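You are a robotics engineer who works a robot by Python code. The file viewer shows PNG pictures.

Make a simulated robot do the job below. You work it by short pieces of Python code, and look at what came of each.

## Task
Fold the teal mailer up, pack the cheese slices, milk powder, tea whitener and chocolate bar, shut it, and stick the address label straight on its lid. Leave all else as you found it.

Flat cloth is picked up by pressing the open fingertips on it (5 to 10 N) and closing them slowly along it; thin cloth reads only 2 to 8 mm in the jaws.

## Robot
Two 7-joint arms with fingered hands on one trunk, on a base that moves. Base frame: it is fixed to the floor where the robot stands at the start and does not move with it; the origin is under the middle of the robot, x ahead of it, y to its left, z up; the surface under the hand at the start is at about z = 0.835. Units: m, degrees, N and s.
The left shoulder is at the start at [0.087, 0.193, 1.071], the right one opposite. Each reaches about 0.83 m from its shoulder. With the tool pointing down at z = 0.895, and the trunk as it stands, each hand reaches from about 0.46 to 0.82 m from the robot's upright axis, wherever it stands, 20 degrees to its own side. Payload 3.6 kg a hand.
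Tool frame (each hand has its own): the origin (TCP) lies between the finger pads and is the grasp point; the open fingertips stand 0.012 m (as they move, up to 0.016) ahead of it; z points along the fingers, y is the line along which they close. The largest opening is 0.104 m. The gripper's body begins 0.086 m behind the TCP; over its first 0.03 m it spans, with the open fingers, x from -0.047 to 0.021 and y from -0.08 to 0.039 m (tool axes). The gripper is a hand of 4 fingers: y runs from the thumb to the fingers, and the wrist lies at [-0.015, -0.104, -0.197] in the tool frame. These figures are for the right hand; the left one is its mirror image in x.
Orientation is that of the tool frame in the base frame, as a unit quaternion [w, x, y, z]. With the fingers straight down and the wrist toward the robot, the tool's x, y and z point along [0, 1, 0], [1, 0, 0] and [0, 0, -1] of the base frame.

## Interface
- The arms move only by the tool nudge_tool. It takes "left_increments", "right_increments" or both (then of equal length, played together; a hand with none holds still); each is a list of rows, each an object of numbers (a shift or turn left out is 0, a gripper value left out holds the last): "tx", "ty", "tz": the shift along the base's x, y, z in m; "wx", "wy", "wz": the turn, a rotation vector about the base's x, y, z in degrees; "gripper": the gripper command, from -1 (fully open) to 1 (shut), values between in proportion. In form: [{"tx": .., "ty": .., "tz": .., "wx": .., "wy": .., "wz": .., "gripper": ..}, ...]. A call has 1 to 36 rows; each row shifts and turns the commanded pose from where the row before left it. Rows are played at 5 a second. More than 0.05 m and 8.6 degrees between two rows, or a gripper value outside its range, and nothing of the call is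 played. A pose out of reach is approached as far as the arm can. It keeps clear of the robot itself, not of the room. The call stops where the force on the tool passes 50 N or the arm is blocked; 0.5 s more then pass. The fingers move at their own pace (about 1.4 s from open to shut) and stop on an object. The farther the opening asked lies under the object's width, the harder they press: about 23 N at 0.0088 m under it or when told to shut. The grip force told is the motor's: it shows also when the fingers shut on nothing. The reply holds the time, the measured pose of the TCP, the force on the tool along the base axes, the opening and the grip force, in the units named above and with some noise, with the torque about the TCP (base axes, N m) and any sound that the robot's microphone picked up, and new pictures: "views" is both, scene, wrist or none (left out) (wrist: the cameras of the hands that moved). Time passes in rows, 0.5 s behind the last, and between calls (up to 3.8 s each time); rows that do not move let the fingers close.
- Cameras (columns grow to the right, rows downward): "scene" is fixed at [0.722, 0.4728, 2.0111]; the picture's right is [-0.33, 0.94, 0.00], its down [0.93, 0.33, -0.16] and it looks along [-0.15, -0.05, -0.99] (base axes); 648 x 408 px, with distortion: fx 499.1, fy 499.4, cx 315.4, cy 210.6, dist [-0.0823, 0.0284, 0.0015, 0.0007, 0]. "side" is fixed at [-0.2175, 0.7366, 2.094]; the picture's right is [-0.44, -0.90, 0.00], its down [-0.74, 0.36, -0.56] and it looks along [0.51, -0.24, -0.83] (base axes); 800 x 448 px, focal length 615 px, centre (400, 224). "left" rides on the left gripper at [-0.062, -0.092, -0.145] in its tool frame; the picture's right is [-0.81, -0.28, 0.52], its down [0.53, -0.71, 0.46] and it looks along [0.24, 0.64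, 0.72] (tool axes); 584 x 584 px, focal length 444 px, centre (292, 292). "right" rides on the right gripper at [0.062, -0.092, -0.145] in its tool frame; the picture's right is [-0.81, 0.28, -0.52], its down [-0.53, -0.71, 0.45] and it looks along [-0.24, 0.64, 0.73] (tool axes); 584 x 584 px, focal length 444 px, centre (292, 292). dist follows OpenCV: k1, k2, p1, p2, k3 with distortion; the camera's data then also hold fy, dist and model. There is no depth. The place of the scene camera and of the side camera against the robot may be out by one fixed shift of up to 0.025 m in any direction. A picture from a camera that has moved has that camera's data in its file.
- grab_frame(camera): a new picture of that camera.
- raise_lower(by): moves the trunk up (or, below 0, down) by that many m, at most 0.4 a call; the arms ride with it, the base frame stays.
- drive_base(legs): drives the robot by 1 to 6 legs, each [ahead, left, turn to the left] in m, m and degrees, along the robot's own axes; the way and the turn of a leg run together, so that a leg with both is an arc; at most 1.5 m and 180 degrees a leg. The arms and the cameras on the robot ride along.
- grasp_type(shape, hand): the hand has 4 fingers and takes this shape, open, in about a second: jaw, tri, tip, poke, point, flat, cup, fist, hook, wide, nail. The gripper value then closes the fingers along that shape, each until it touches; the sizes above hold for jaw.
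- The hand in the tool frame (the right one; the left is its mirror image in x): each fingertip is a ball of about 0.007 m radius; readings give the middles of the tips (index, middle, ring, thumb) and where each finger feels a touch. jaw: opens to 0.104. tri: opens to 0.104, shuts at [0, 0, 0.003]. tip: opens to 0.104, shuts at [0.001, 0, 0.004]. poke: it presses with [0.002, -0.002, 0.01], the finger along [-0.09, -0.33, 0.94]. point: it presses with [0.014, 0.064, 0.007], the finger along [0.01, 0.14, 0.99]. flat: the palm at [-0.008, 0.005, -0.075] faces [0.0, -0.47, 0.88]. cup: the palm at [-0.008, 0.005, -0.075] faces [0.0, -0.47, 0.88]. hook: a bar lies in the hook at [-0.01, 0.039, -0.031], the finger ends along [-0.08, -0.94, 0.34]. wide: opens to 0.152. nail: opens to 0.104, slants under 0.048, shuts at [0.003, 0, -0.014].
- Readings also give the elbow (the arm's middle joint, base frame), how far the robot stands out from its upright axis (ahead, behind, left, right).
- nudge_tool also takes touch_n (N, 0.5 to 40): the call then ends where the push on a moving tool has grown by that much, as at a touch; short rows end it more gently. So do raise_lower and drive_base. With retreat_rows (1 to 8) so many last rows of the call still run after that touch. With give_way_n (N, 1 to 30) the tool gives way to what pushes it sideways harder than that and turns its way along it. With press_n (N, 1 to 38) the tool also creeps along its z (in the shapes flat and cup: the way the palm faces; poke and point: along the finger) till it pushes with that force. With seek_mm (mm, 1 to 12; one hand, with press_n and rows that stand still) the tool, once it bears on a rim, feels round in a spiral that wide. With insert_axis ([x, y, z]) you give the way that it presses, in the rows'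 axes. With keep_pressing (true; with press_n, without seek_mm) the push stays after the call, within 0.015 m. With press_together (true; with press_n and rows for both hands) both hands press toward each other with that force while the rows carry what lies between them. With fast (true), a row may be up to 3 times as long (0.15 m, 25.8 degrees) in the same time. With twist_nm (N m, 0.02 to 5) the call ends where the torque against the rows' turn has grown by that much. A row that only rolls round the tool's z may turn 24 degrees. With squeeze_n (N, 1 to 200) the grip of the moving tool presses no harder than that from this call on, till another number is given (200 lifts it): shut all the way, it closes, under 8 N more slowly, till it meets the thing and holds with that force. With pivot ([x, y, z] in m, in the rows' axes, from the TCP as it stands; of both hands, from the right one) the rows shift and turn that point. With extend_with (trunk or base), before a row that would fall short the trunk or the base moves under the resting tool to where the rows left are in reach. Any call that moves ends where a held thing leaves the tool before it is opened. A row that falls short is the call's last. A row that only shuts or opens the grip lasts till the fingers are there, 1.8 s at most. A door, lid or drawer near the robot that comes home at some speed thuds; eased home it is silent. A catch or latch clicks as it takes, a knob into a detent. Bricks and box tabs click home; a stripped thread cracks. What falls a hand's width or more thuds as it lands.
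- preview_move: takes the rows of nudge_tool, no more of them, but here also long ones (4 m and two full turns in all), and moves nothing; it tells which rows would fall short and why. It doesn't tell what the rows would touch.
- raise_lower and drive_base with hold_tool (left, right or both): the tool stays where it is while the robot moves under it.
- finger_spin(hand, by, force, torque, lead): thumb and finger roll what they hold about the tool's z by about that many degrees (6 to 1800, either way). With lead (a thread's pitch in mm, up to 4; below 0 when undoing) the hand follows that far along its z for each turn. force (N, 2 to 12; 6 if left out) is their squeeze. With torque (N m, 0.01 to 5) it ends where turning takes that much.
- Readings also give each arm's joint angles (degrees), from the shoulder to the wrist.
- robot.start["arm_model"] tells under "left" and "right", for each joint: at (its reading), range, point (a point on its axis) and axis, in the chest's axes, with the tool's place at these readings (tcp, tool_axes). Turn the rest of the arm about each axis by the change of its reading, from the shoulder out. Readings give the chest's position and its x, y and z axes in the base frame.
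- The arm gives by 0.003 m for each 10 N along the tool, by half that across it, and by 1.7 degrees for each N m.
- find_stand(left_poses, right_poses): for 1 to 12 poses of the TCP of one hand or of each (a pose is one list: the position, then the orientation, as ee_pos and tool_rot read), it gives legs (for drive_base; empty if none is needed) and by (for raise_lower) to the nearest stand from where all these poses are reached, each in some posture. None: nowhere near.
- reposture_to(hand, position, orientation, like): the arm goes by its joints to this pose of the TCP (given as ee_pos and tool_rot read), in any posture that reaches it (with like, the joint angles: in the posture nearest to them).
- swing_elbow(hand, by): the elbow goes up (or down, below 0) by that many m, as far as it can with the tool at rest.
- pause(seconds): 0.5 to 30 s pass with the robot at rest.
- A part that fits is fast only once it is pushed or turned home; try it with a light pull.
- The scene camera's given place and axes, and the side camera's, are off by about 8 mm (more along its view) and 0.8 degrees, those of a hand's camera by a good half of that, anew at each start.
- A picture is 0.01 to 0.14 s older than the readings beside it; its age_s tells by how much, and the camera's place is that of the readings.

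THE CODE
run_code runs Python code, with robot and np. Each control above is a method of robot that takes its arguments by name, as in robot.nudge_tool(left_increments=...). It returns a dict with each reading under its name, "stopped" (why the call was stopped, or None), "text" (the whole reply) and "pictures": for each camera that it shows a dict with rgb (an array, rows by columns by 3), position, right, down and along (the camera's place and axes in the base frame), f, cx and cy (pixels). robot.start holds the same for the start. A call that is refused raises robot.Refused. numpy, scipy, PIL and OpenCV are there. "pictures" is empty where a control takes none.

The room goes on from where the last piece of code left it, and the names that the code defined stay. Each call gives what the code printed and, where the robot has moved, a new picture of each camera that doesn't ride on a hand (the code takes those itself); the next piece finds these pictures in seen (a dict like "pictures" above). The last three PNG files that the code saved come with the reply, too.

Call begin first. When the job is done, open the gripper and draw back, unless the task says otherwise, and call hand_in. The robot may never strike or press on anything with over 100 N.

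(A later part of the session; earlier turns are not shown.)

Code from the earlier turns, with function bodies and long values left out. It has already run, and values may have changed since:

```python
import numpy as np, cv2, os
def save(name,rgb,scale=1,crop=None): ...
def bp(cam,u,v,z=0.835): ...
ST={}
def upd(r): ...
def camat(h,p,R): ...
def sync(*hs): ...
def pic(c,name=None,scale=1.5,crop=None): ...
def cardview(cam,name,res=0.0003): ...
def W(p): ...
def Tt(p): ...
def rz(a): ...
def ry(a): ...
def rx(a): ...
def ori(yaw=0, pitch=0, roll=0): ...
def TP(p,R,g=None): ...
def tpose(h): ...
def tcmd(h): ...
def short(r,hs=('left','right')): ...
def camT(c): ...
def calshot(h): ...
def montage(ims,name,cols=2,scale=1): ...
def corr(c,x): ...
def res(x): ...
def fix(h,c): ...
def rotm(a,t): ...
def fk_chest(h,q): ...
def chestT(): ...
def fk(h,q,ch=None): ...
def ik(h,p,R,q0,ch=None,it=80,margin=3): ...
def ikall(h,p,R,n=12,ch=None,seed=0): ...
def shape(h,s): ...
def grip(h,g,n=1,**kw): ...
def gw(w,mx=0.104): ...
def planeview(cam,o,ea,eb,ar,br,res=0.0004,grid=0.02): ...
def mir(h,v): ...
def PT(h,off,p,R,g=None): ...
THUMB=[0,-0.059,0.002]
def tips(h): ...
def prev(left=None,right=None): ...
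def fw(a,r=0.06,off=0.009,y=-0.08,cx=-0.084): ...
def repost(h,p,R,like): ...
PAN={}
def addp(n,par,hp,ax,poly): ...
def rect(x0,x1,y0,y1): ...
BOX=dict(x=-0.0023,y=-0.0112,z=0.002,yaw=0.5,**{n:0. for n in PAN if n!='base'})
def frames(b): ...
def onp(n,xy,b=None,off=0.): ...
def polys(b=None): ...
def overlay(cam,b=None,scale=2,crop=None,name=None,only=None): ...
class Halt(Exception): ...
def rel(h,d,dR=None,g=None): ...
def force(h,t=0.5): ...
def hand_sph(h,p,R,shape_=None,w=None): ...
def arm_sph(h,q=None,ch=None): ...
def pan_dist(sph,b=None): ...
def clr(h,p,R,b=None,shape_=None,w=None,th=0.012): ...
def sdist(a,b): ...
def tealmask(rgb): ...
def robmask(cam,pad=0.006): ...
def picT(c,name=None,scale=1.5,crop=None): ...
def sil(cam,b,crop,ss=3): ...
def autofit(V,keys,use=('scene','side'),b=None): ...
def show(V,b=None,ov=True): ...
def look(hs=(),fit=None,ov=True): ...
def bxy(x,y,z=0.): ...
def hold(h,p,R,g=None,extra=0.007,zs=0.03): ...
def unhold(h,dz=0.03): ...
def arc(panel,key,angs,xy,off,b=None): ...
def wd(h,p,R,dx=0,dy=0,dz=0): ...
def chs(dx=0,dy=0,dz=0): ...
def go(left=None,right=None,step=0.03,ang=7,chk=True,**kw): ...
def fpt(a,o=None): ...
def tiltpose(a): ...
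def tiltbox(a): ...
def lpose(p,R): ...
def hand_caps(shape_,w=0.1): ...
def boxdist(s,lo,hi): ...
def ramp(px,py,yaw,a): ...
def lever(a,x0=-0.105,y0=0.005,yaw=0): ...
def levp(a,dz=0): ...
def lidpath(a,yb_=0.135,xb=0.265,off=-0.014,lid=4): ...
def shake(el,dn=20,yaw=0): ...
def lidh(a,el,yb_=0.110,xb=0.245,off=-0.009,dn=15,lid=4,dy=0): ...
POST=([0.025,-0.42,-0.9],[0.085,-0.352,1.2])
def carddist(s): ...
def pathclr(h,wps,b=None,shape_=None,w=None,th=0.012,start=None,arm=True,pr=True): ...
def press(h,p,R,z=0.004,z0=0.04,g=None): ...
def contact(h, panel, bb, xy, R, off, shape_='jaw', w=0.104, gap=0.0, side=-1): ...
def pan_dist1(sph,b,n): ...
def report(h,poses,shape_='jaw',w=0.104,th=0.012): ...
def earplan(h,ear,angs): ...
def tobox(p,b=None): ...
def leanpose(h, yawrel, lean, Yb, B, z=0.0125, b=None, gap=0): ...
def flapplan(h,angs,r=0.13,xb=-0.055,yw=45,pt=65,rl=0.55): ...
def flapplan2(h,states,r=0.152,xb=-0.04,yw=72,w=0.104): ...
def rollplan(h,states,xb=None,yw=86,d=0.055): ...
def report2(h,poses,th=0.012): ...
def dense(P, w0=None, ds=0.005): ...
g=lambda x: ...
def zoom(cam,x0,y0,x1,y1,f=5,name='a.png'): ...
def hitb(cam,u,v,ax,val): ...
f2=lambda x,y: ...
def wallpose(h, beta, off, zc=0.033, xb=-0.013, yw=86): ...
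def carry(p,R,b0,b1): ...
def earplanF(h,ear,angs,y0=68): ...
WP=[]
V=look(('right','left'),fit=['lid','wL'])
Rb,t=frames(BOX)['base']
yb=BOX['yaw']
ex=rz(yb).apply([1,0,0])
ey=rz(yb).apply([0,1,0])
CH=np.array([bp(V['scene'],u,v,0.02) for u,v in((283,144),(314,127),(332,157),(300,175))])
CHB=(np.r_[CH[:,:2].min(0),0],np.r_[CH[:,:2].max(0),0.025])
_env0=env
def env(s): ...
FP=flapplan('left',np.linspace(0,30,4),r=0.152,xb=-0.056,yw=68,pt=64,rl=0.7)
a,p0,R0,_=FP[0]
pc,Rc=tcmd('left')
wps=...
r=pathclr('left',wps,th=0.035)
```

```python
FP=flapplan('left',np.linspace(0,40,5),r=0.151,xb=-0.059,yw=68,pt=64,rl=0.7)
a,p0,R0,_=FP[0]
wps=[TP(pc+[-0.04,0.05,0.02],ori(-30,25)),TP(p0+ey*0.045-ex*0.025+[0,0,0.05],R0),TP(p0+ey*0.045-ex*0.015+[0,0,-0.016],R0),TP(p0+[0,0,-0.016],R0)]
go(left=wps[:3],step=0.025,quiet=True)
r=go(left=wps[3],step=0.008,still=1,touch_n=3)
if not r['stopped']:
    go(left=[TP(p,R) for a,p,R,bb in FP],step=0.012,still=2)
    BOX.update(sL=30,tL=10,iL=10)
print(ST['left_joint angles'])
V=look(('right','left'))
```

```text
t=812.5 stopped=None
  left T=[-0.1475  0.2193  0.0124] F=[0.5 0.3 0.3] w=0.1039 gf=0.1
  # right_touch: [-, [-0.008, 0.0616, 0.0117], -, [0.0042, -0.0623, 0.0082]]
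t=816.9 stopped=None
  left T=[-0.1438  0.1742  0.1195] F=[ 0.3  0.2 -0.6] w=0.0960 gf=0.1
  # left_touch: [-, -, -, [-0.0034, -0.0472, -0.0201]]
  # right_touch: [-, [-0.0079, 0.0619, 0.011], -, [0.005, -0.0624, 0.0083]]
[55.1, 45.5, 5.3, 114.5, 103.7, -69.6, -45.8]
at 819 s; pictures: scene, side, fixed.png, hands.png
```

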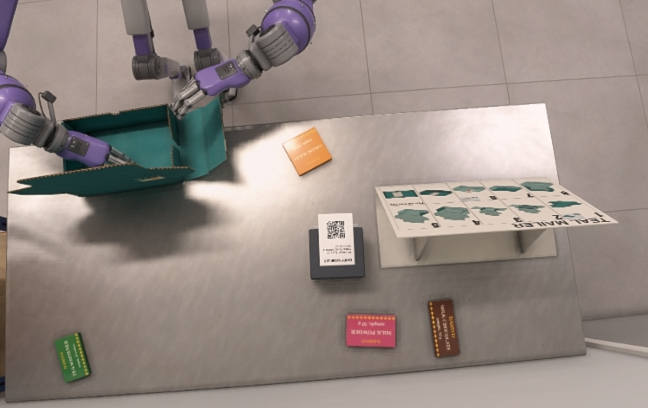

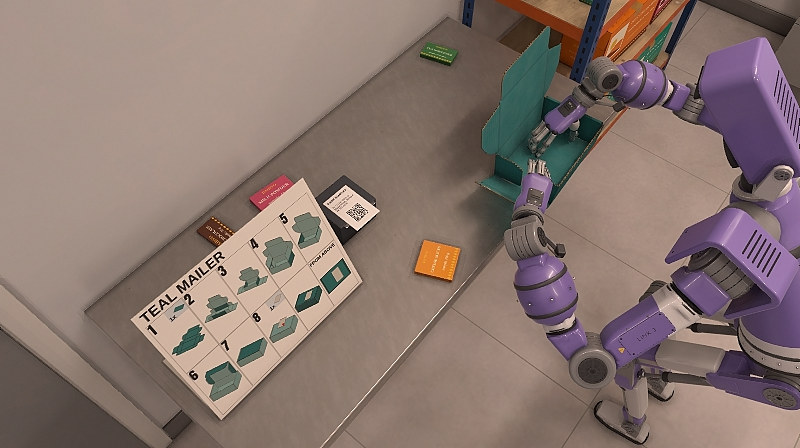

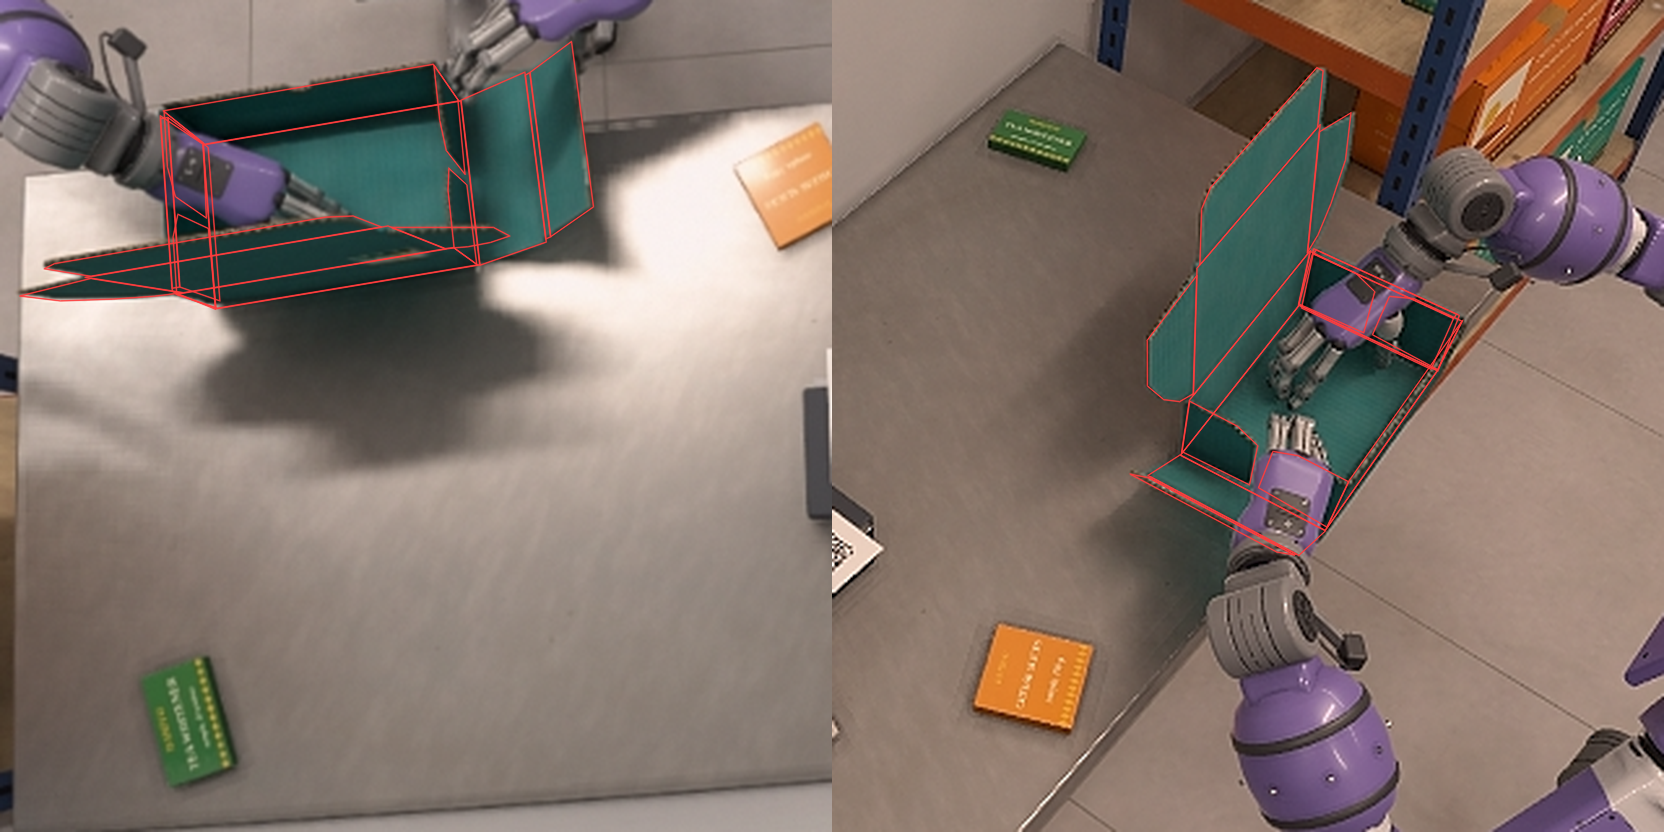

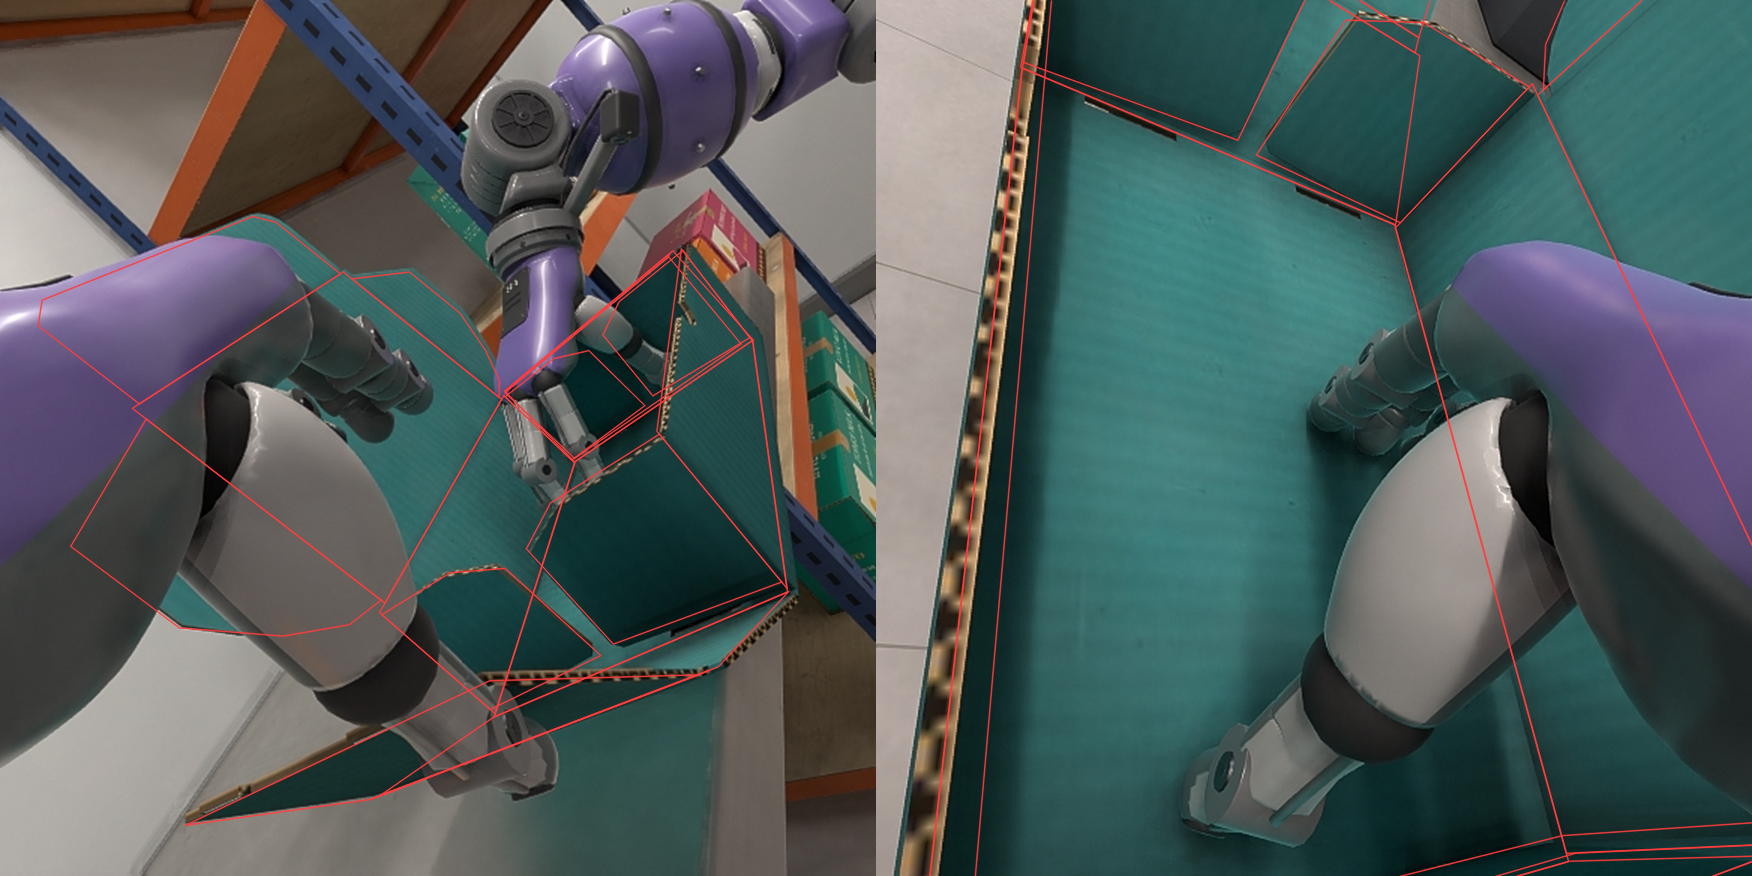

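```python
FP2=flapplan2('left',[(40,22,30),(50,24,23),(60,26,16),(70,27,9),(80,28,2),(88,30,-2),(90,38,-2)],xb=-0.056,r=0.149,yw=68)
report('left',FP2,th=0.02)
so=np.vstack([hand_sph('right',*tpose('right')),arm_sph('right')])
if min(sdist(hand_sph('left',p,R),so) for a,p,R,bb in FP2)>0.012:
    go(left=[TP(p,R) for a,p,R,bb in FP2],step=0.011,still=2)
    im=robot.grab_frame(camera='left')['pictures']['left']['rgb']
    back=flapplan2('left',[(80,20,2),(68,10,8),(52,0,14)],xb=-0.056,r=0.15,yw=68)
    go(left=[TP(p,R) for a,p,R,bb in back],step=0.015,quiet=True)
    go(left=rel('left',[0,0,0.05]),still=2)
    BOX.update(sL=65,tL=5,iL=5)
    V=look(('right','left'),fit=['sL','iL']);save('a.png',im)
```

```text
(40, 22) [-0.139  0.149  0.139] {'iL': 0} {} 0.362
(50, 24) [-0.137  0.122  0.151] {'iL': 0} {} 0.355
(60, 26) [-0.135  0.093  0.158] {'iL': 0} {} 0.353
(70, 27) [-0.133  0.065  0.159] {'iL': 0} {} 0.357
(80, 28) [-0.131  0.037  0.155] {'iL': 0} {} 0.367
(88, 30) [-0.13   0.014  0.15 ] {'iL': 0} {} 0.376
(90, 38) [-0.129  0.001  0.145] {'iL': 0} {'other': 25} 0.378
t=826.2 stopped=None
  left T=[-0.1301  0.0022  0.1464] F=[0.3 2.  0.2] w=0.0955 gf=0.1
  # left_touch: [-, -, -, [-0.0018, -0.0523, 0.0038]]
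  # right_touch: [-, [-0.0071, 0.0618, 0.0111], -, [0.0051, -0.061, 0.0088]]
t=832.0 stopped=None
  left T=[-0.1403  0.1483  0.1699] F=[-0.   0.1  0.7] w=0.1037 gf=0.0
  # right_touch: [-, [-0.0087, 0.0624, 0.011], -, [0.0048, -0.0623, 0.0086]]
{'sL': 61.4708, 'iL': 9.9016}
at 834 s; pictures: scene, side, fixed.png, hands.png, a.png
```

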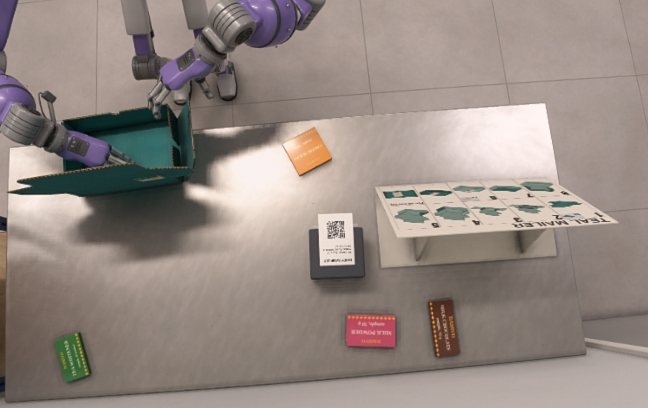

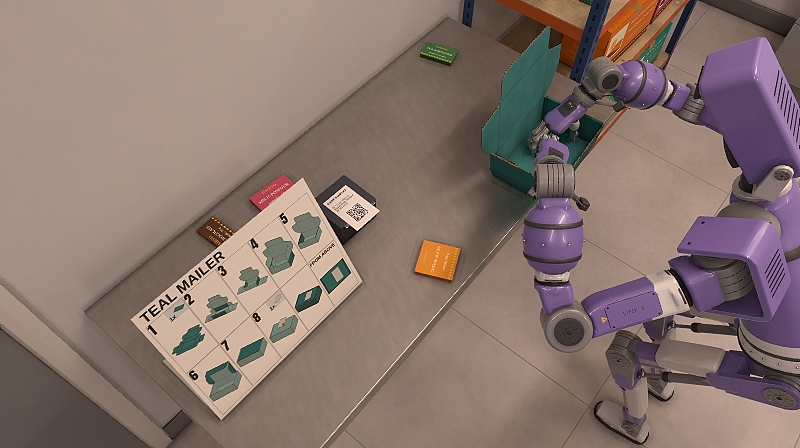

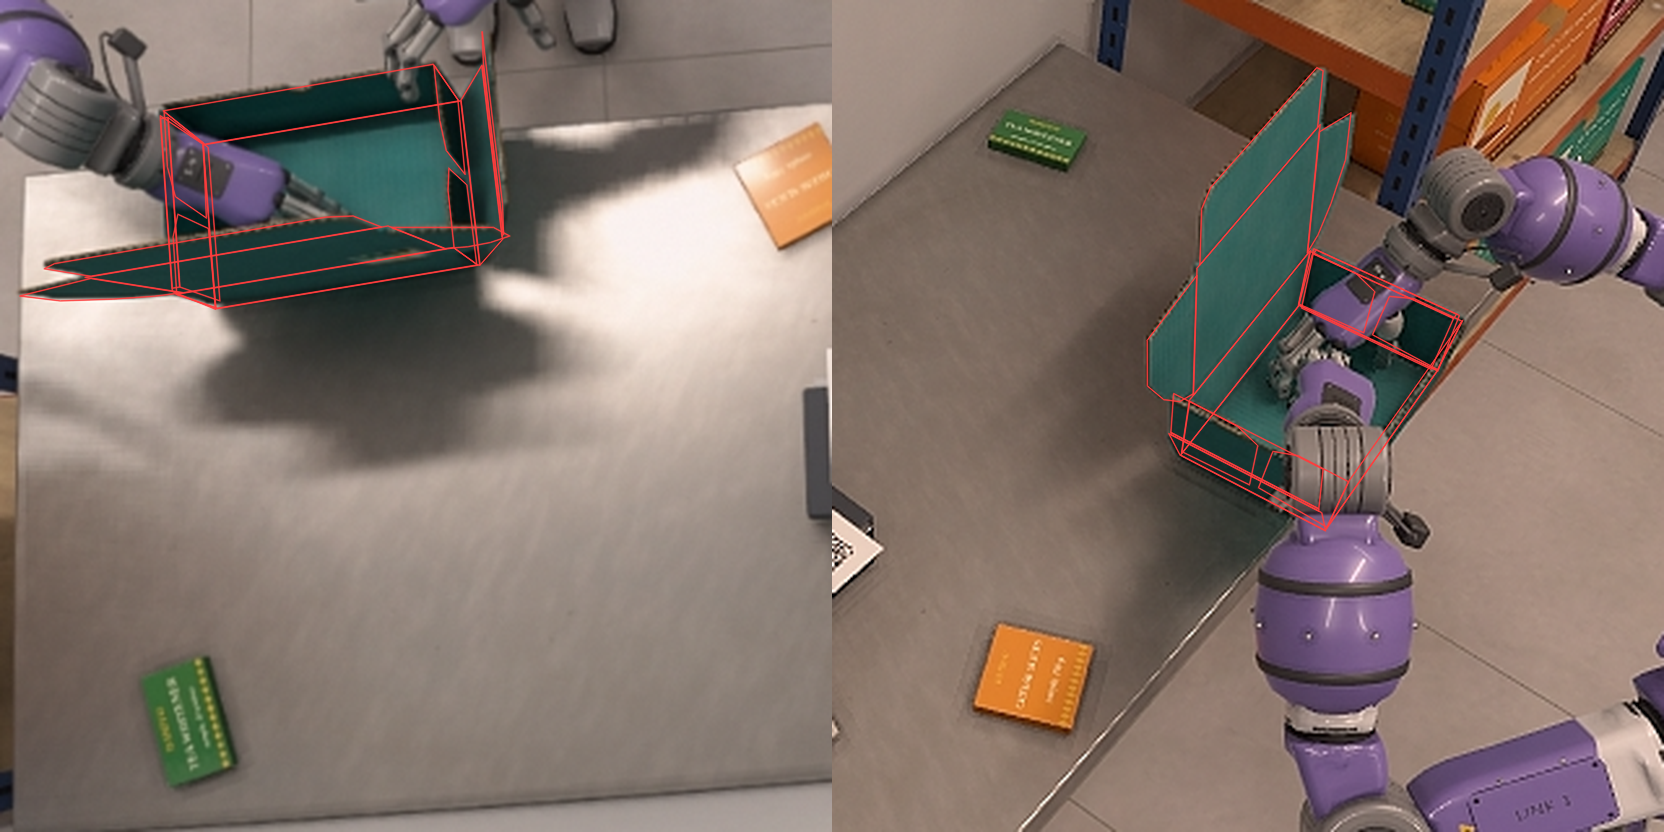

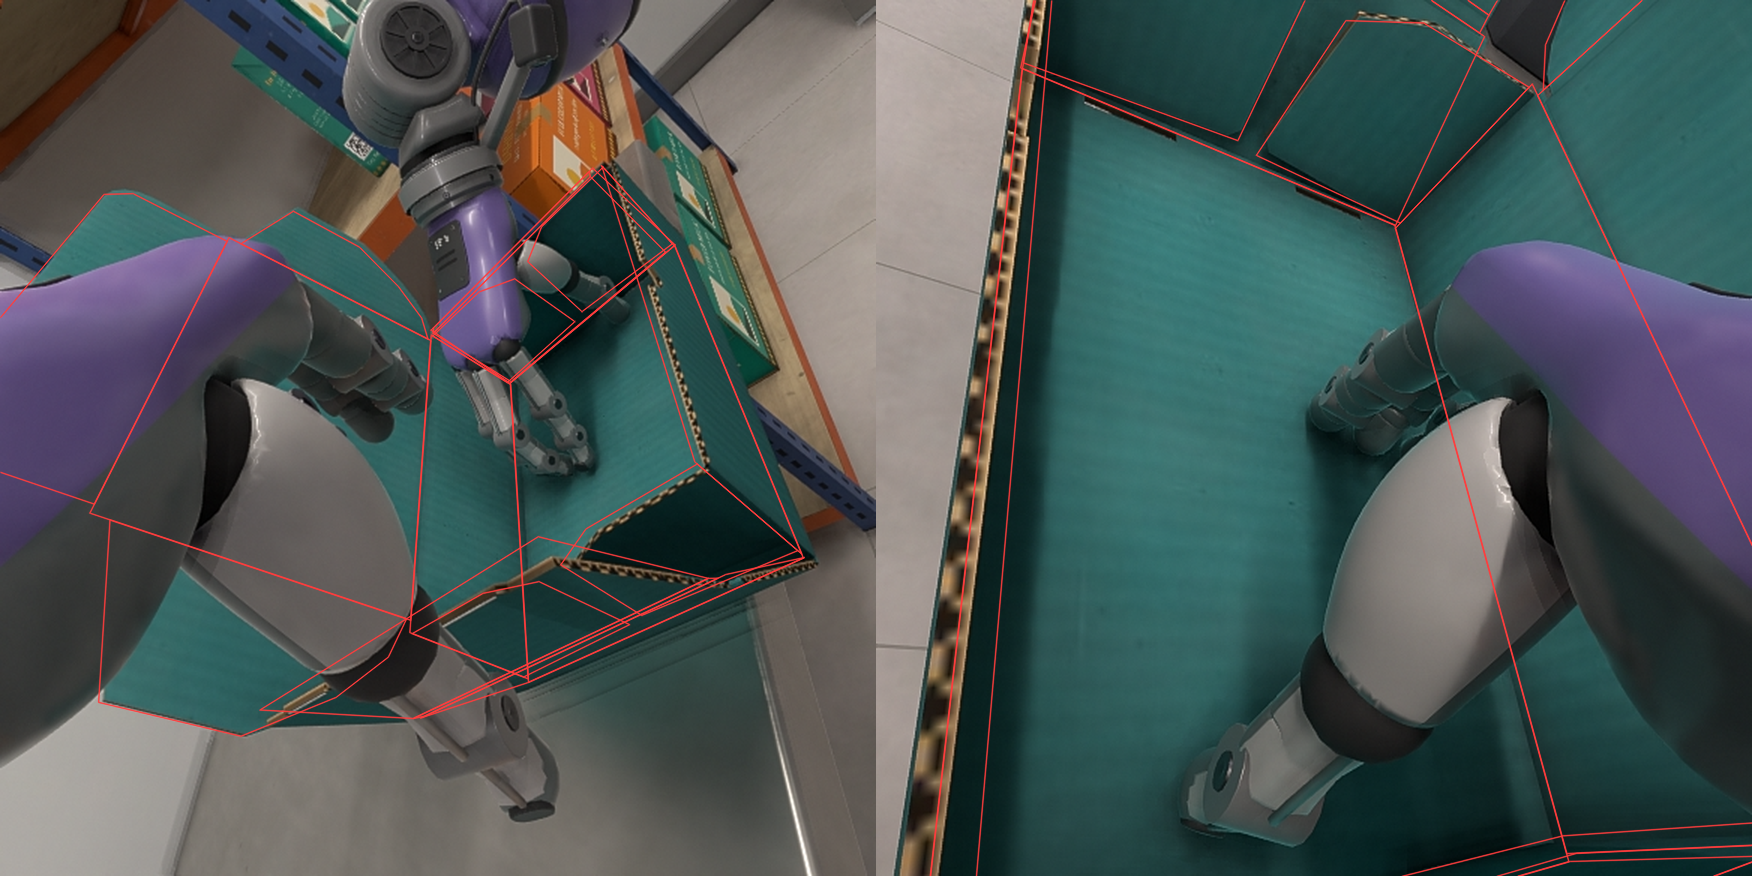

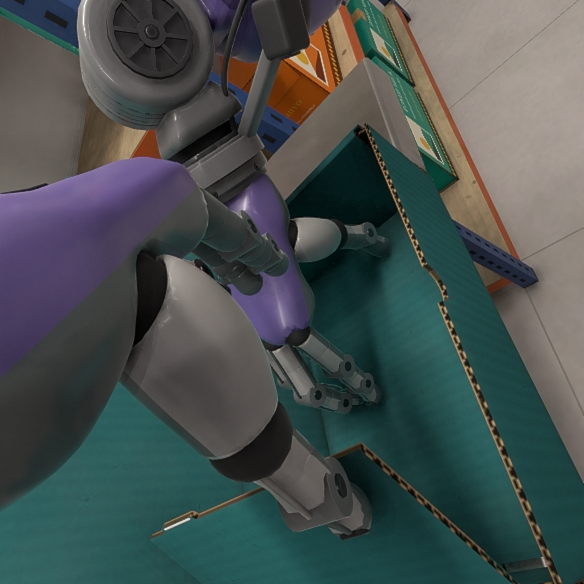

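```python
BOX.update(sL=63,tL=5,iL=5)
RS=[(63,10,25,None),(78,22,22,None),(88,35,18,None),(90,55,15,None),(90,75,15,None),(90,92,18,0.02),(90,108,18,0.009),(90,122,16,0.004),(90,136,13,0.003,0.058),(90,150,8,0.003,0.062),(90,160,2,0.003,0.066)]
RP=rollplan('left',RS,yw=88);report2('left',RP)
_,p0,R0,_,_=RP[0];pc,Rc=tcmd('left')
wps=[TP(pc+[0,0,0.025],Rc),TP(p0+ey*0.02+[0,0,0.08],R0),TP(p0+ey*0.016,R0)]
r=pathclr('left',wps,th=0.03)
if all(v>4 for d in r for v in d.values()):
    go(left=wps,step=0.025,quiet=True)
    go(left=[TP(p0,R0)]+dense(RP[:5],ds=0.008),step=0.009,still=2)
    BOX.update(sL=90,tL=37,iL=37)
    print(ST['left_joint angles'])
    V=look(('right','left'))
```

```text
w=0.104 [-0.017  0.303  0.082] (63, 10, 25, None) [-0.112  0.216  0.11 ] {'iL': 0} {} 0.49
w=0.104 [-0.017  0.253  0.102] (78, 22, 22, None) [-0.108  0.165  0.128] {'iL': 0} {} 0.473
w=0.104 [-0.017  0.218  0.106] (88, 35, 18, None) [-0.105  0.128  0.128] {'iL': 0} {} 0.464
w=0.104 [-0.017  0.197  0.099] (90, 55, 15, None) [-0.104  0.107  0.118] {'iL': 0} {} 0.461
w=0.104 [-0.017  0.186  0.082] (90, 75, 15, None) [-0.103  0.095  0.101] {'iL': 0} {} 0.458
w=0.080 [-0.016  0.156  0.067] (90, 92, 18, 0.02) [-0.102  0.078  0.085] {'iL': 0} {} 0.457
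w=0.069 [-0.016  0.145  0.055] (90, 108, 18, 0.009) [-0.101  0.072  0.071] {'eFL': 11, 'sL': 9, 'iL': 0} {} 0.457
w=0.060 [-0.016  0.14   0.047] (90, 122, 16, 0.004) [-0.101  0.071  0.061] {'eFL': 6, 'sL': 4, 'iL': 0} {} 0.457
w=0.054 [-0.015  0.139  0.037] (90, 136, 13, 0.003, 0.058) [-0.101  0.073  0.049] {'eFL': 5, 'sL': 3, 'tL': 12, 'iL': 0} {} 0.457
w=0.045 [-0.015  0.139  0.03 ] (90, 150, 8, 0.003, 0.062) [-0.101  0.076  0.038] {'eFL': 5, 'sL': 3, 'tL': 9, 'iL': 0} {} 0.457
w=0.038 [-0.015  0.139  0.026] (90, 160, 2, 0.003, 0.066) [-0.101  0.08   0.03 ] {'eFL': 5, 'sL': 3, 'tL': 6, 'iL': 0} {} 0.458
left [{}, {}, {'iL': 14}]
t=844.4 stopped=None
  left T=[-0.1051  0.0947  0.1016] F=[-0.6  2.   1.4] w=0.1014 gf=0.0
  # left_touch: [-, [0.0092, 0.0634, 0.0109], -, -]
  # right_touch: [-, [-0.0079, 0.0621, 0.0127], -, [0.0051, -0.0627, 0.0082]]
[90.5, 34.7, -28.2, 91.9, 96.7, -89.6, -39.6]
at 847 s; pictures: scene, side, fixed.png, hands.png
```

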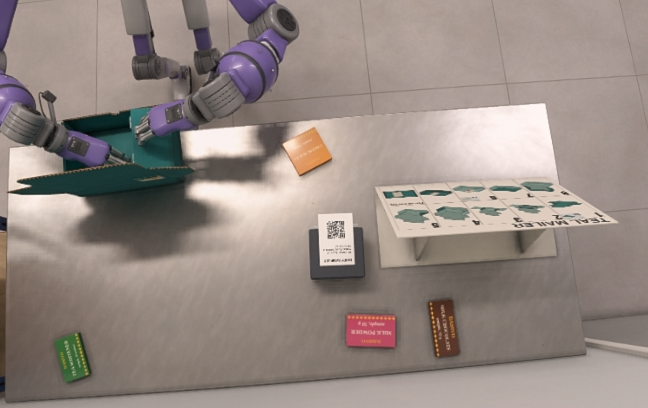

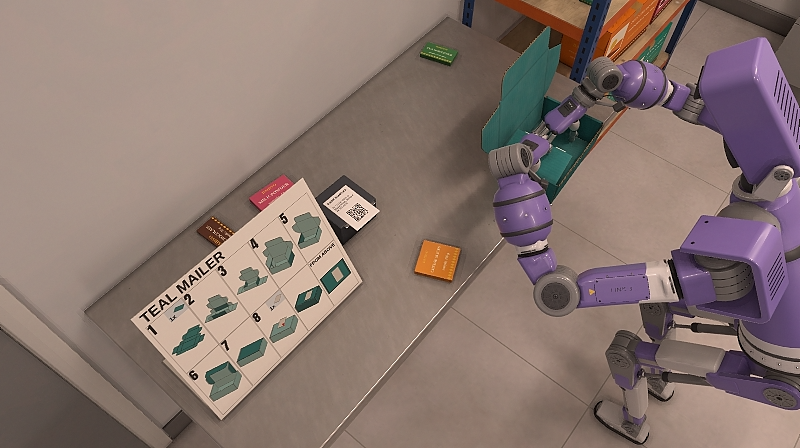

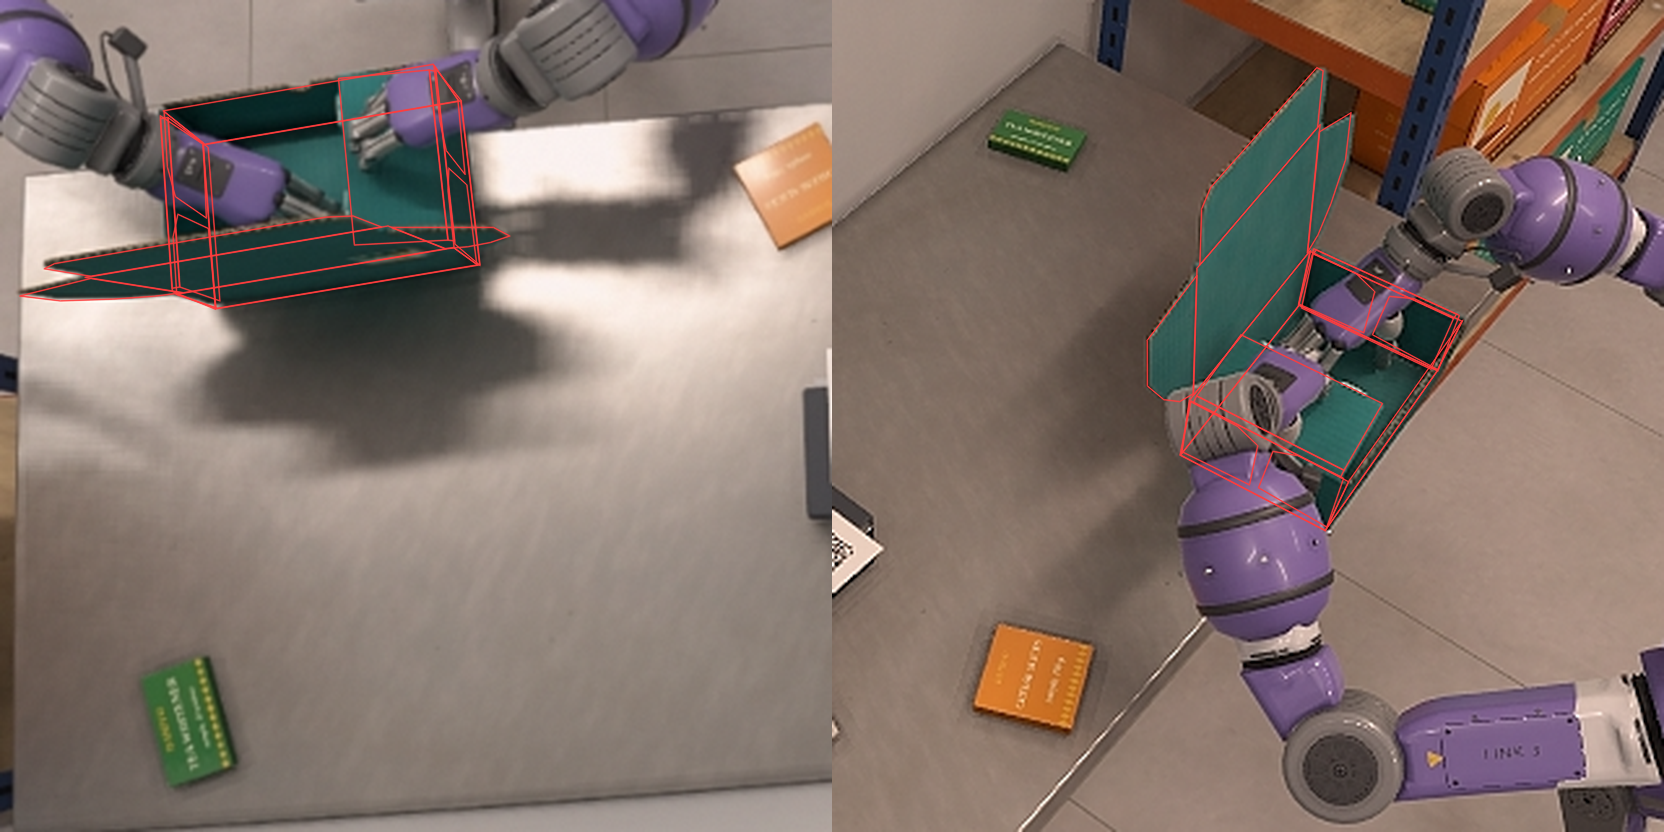

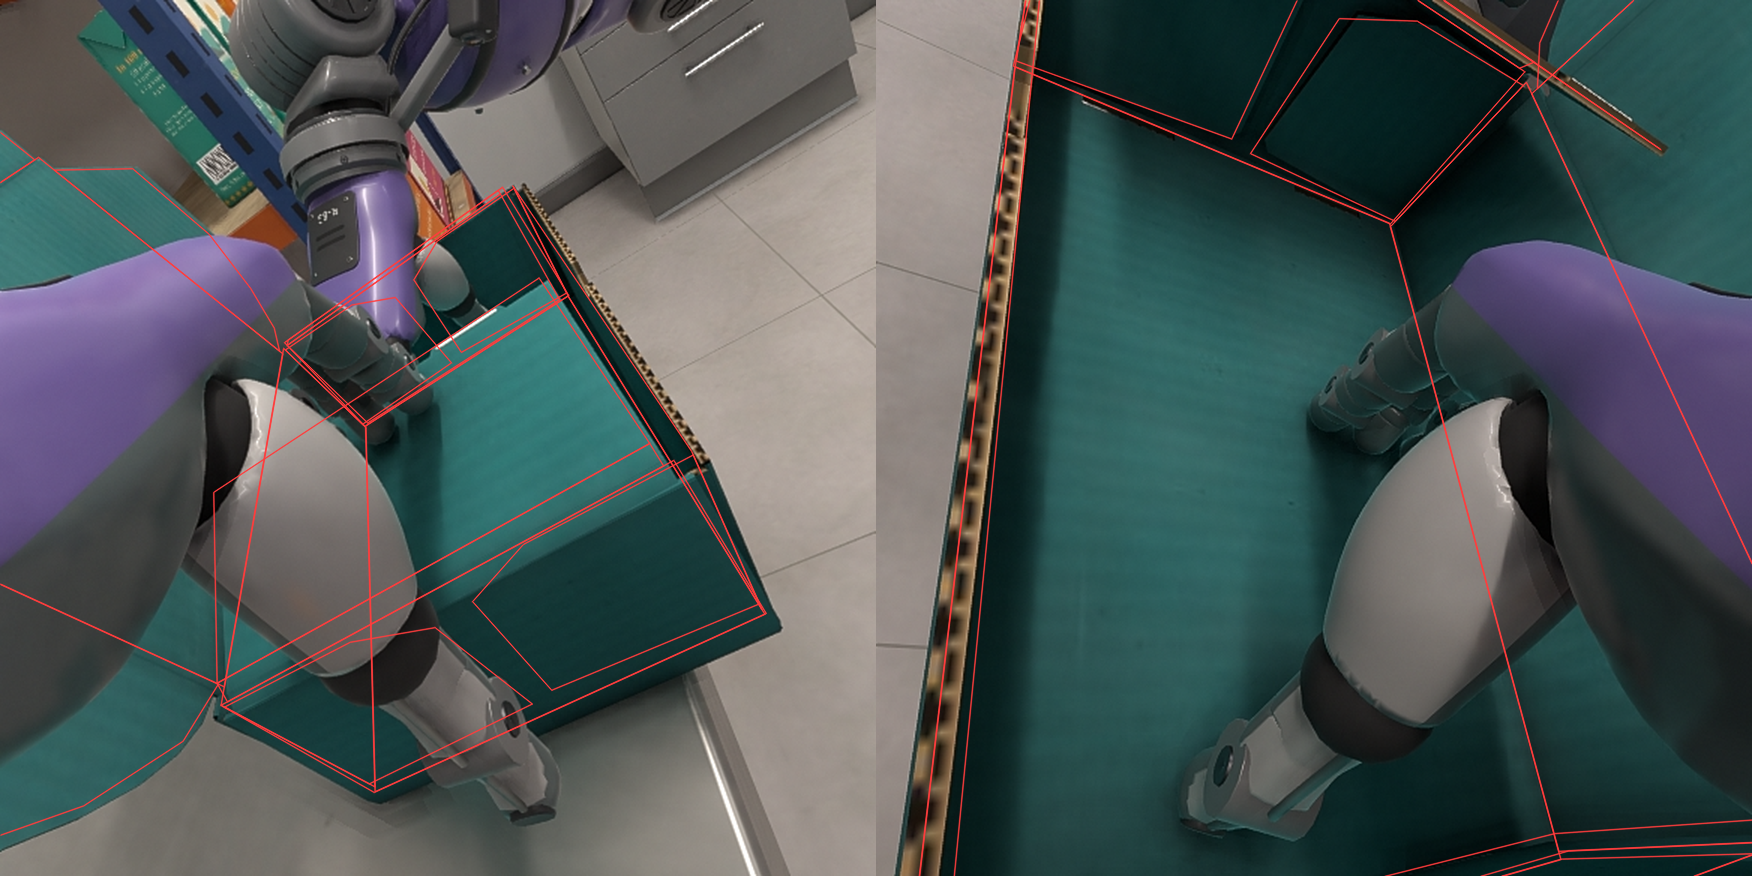

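```python
go(left=dense(RP[4:],ds=0.005),step=0.009,still=2)
BOX.update(sL=90,tL=82,iL=78)
print(tobox(tips('left')).round(4).tolist())
V=look(('right','left'))
```

```text
t=853.9 stopped=None
  left T=[-0.1018  0.0816  0.03  ] F=[-0.6  2.6  3. ] w=0.0330 gf=2.2
  # left_touch: [[-0.0061, 0.0173, 0.006], [0.0108, 0.0162, 0.0056], -, [0.0005, -0.0171, 0.0029]]
  # right_touch: [-, [-0.0082, 0.0623, 0.0105], -, [0.0052, -0.061, 0.0088]]
[[-0.0199, 0.093, 0.0247], [-0.0025, 0.0932, 0.0264], [0.0138, 0.0888, 0.0284], [-0.0146, 0.1387, 0.0236]]
at 856 s; pictures: scene, side, fixed.png, hands.png
```

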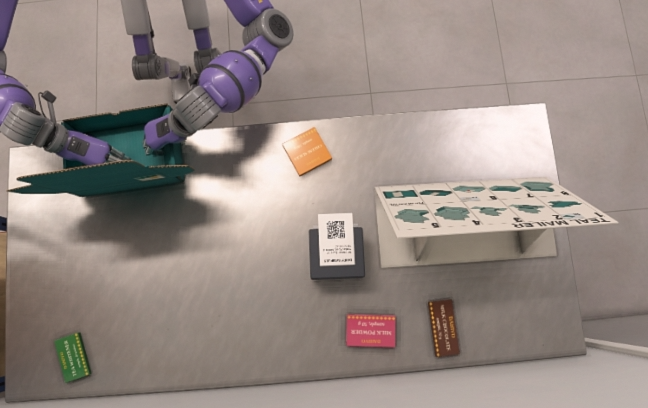

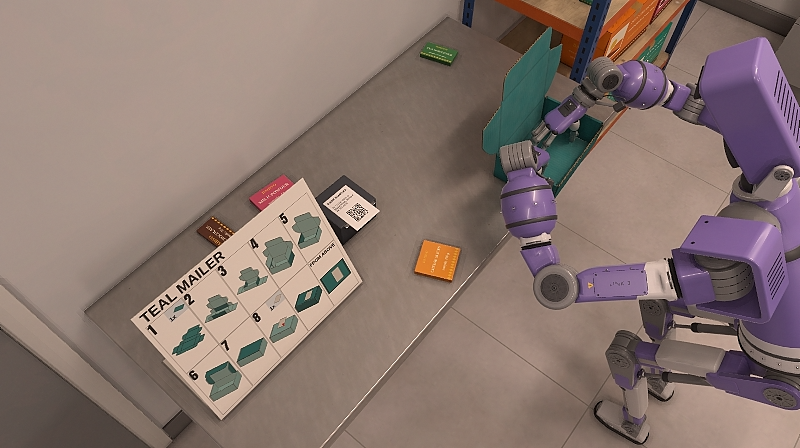

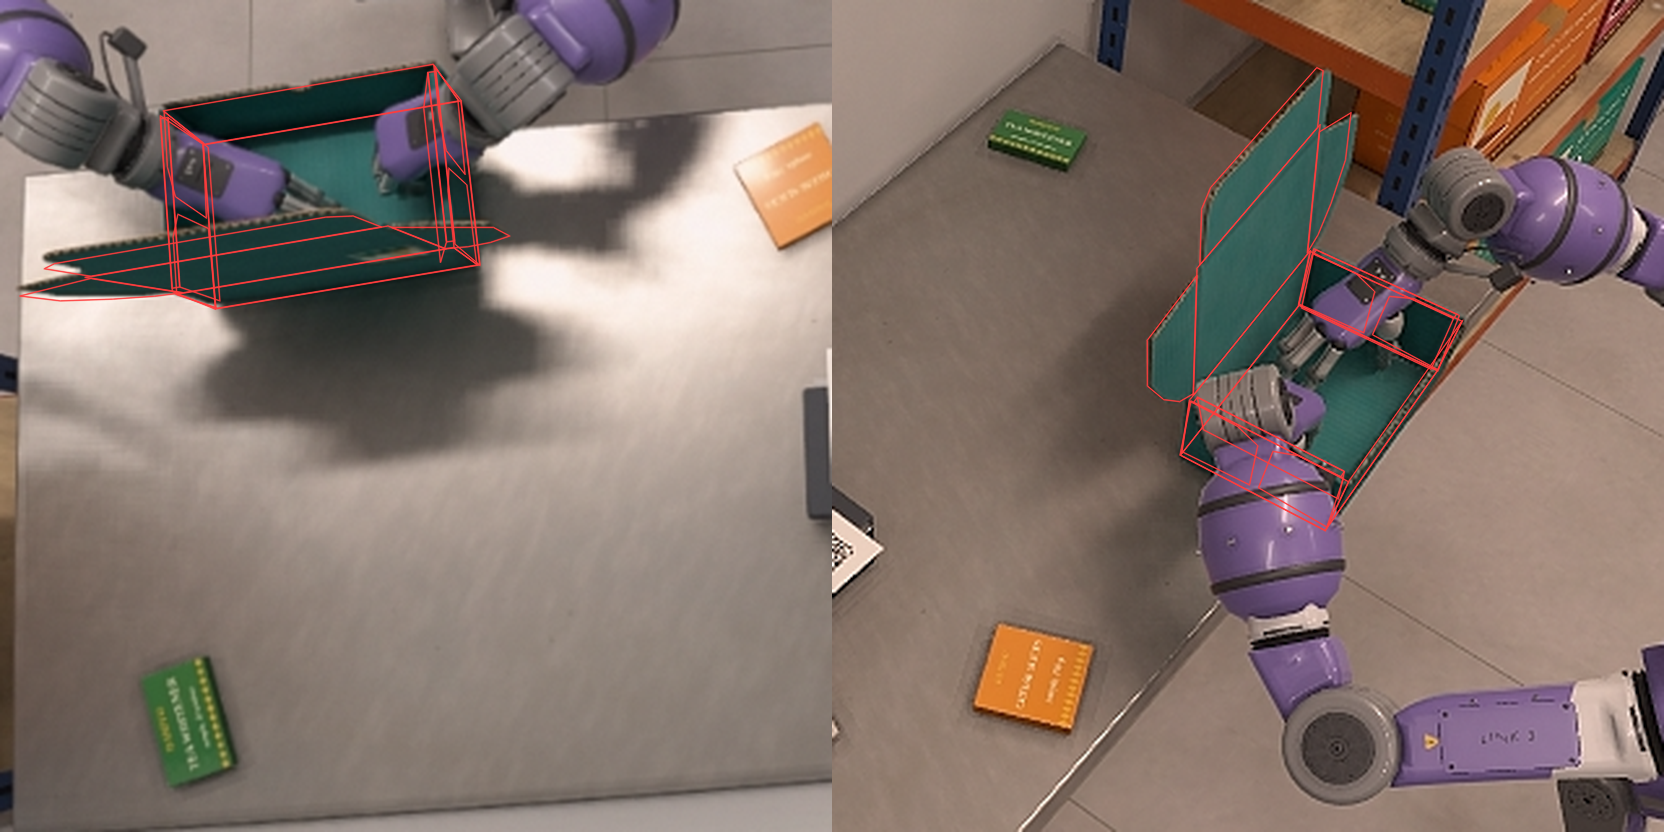

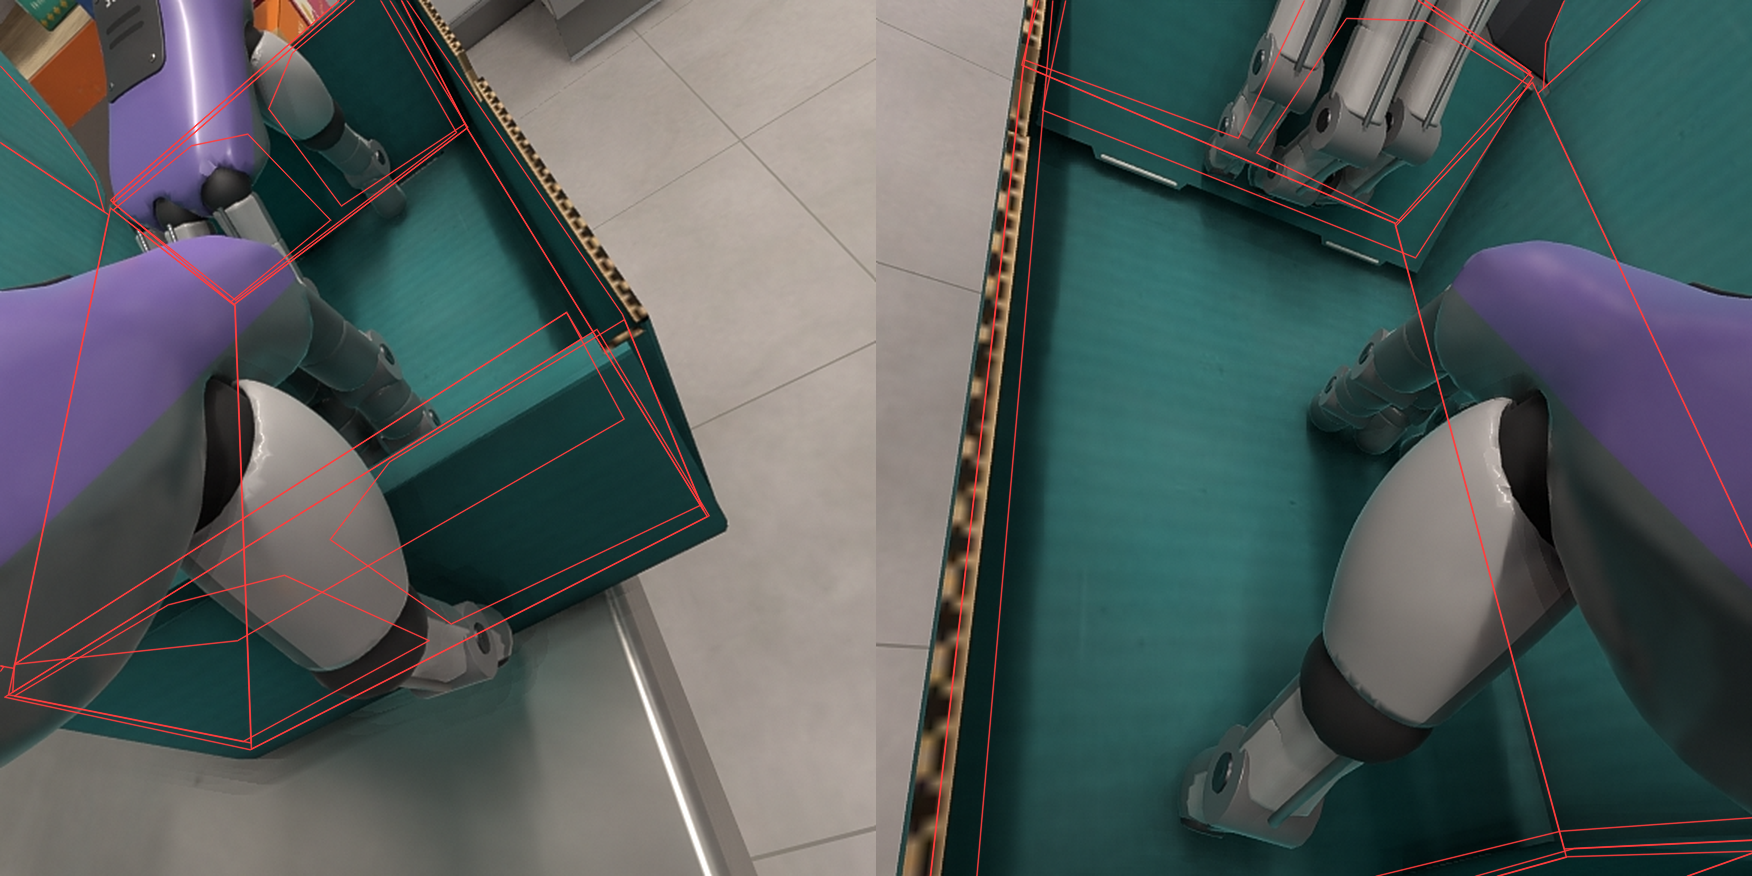

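```python
p,R=wallpose('left',0,0.0145,zc=0.0175,yw=90)
go(left=TP(p,R),step=0.003,still=1,squeeze_n=200)
p,R=wallpose('left',0,0.009,zc=0.0175,yw=90)
r=go(left=TP(p,R,1),step=0.002,still=4)
for i in range(4):
    if ST['left_grip_width']<0.0125: break
    r=upd(robot.pause(seconds=1.5));short(r,['left'])
print(tobox(tips('left')).round(4).tolist())
V=look(('right',),ov=False)
zoom(V['right'],100,30,400,200,4,'a.png')
```

```text
t=860.0 stopped=stopped in row 5 (left hand): the held thing left the tool; the commanded pose is now the measured one
  left T=[-0.1005  0.0806  0.0233] F=[ 0.5 -1.2  0.5] w=0.0395 gf=0.0
  # left_touch: [[-0.0059, 0.0215, 0.006], [0.011, 0.0223, 0.007], -, -]
  # right_touch: [-, [-0.0073, 0.0575, 0.0128], -, -]
  # stopped in row 5 (left hand): the held thing left the tool; the commanded pose is now the measured one
Traceback (most recent call last):
  File "code119", line 2, in <module>
    go(left=TP(p,R),step=0.003,still=1,squeeze_n=200)
    ~~^^^^^^^^^^^^^^^^^^^^^^^^^^^^^^^^^^^^^^^^^^^^^^^
  File "code33", line 11, in go
    return _go(left=left,right=right,step=step,ang=ang,**kw)
  File "code17", line 23, in go
    if bad or(r['stopped'] and 'touch_n' not in kw): raise Halt()
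                                                     ^^^^^^^^^^^^
Halt
at 860 s; pictures: scene, side
```

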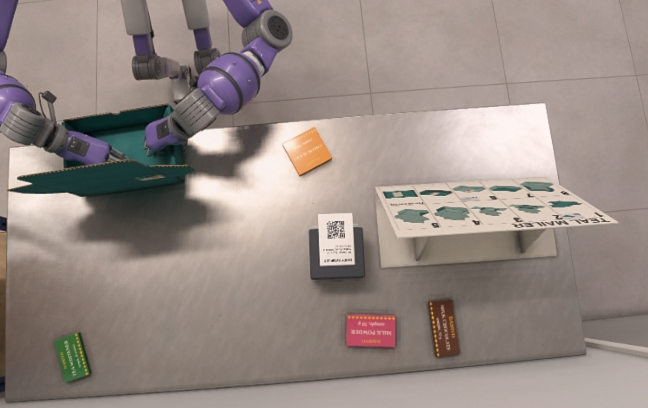

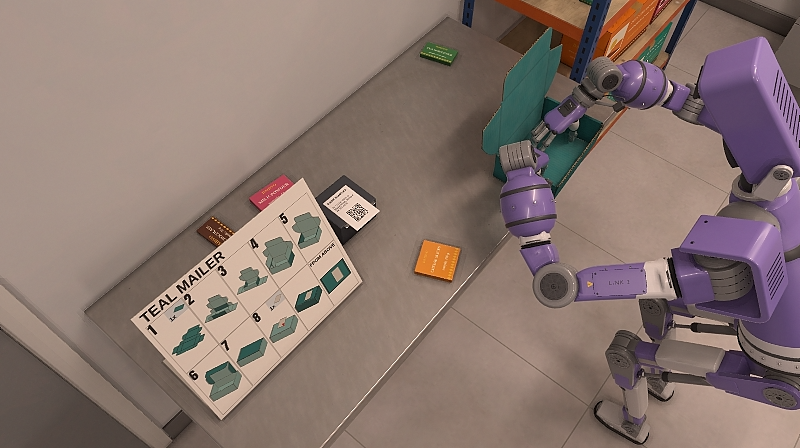

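```python
r=upd(robot.pause(seconds=0.5));short(r)
print(tobox(tips('left')).round(4).tolist(),tcmd('right')[0],tpose('right')[0])
V=look(('right','left'),ov=False)
```

```text
t=862.9 stopped=None
  left T=[-0.1005  0.0808  0.0231] F=[-0.1 -0.1  0.2] w=0.0384 gf=0.0
  right T=[-0.077  -0.0764  0.0134] F=[-0.5 -0.7  1.8] w=0.0925 gf=0.1
  # left_touch: [-, [0.0103, 0.0205, 0.0056], -, [-0.0001, -0.0201, 0.0031]]
  # right_touch: [-, -, -, [0.0028, -0.0605, 0.0094]]
[[-0.0193, 0.0882, 0.0175], [-0.0021, 0.0888, 0.0168], [0.0139, 0.0892, 0.021], [-0.0129, 0.1417, 0.0179]] [-0.08030949 -0.07959258  0.002     ] [-0.07700908 -0.07641395  0.0134    ]
at 865 s; pictures: scene, side, fixed.png, hands.png
```

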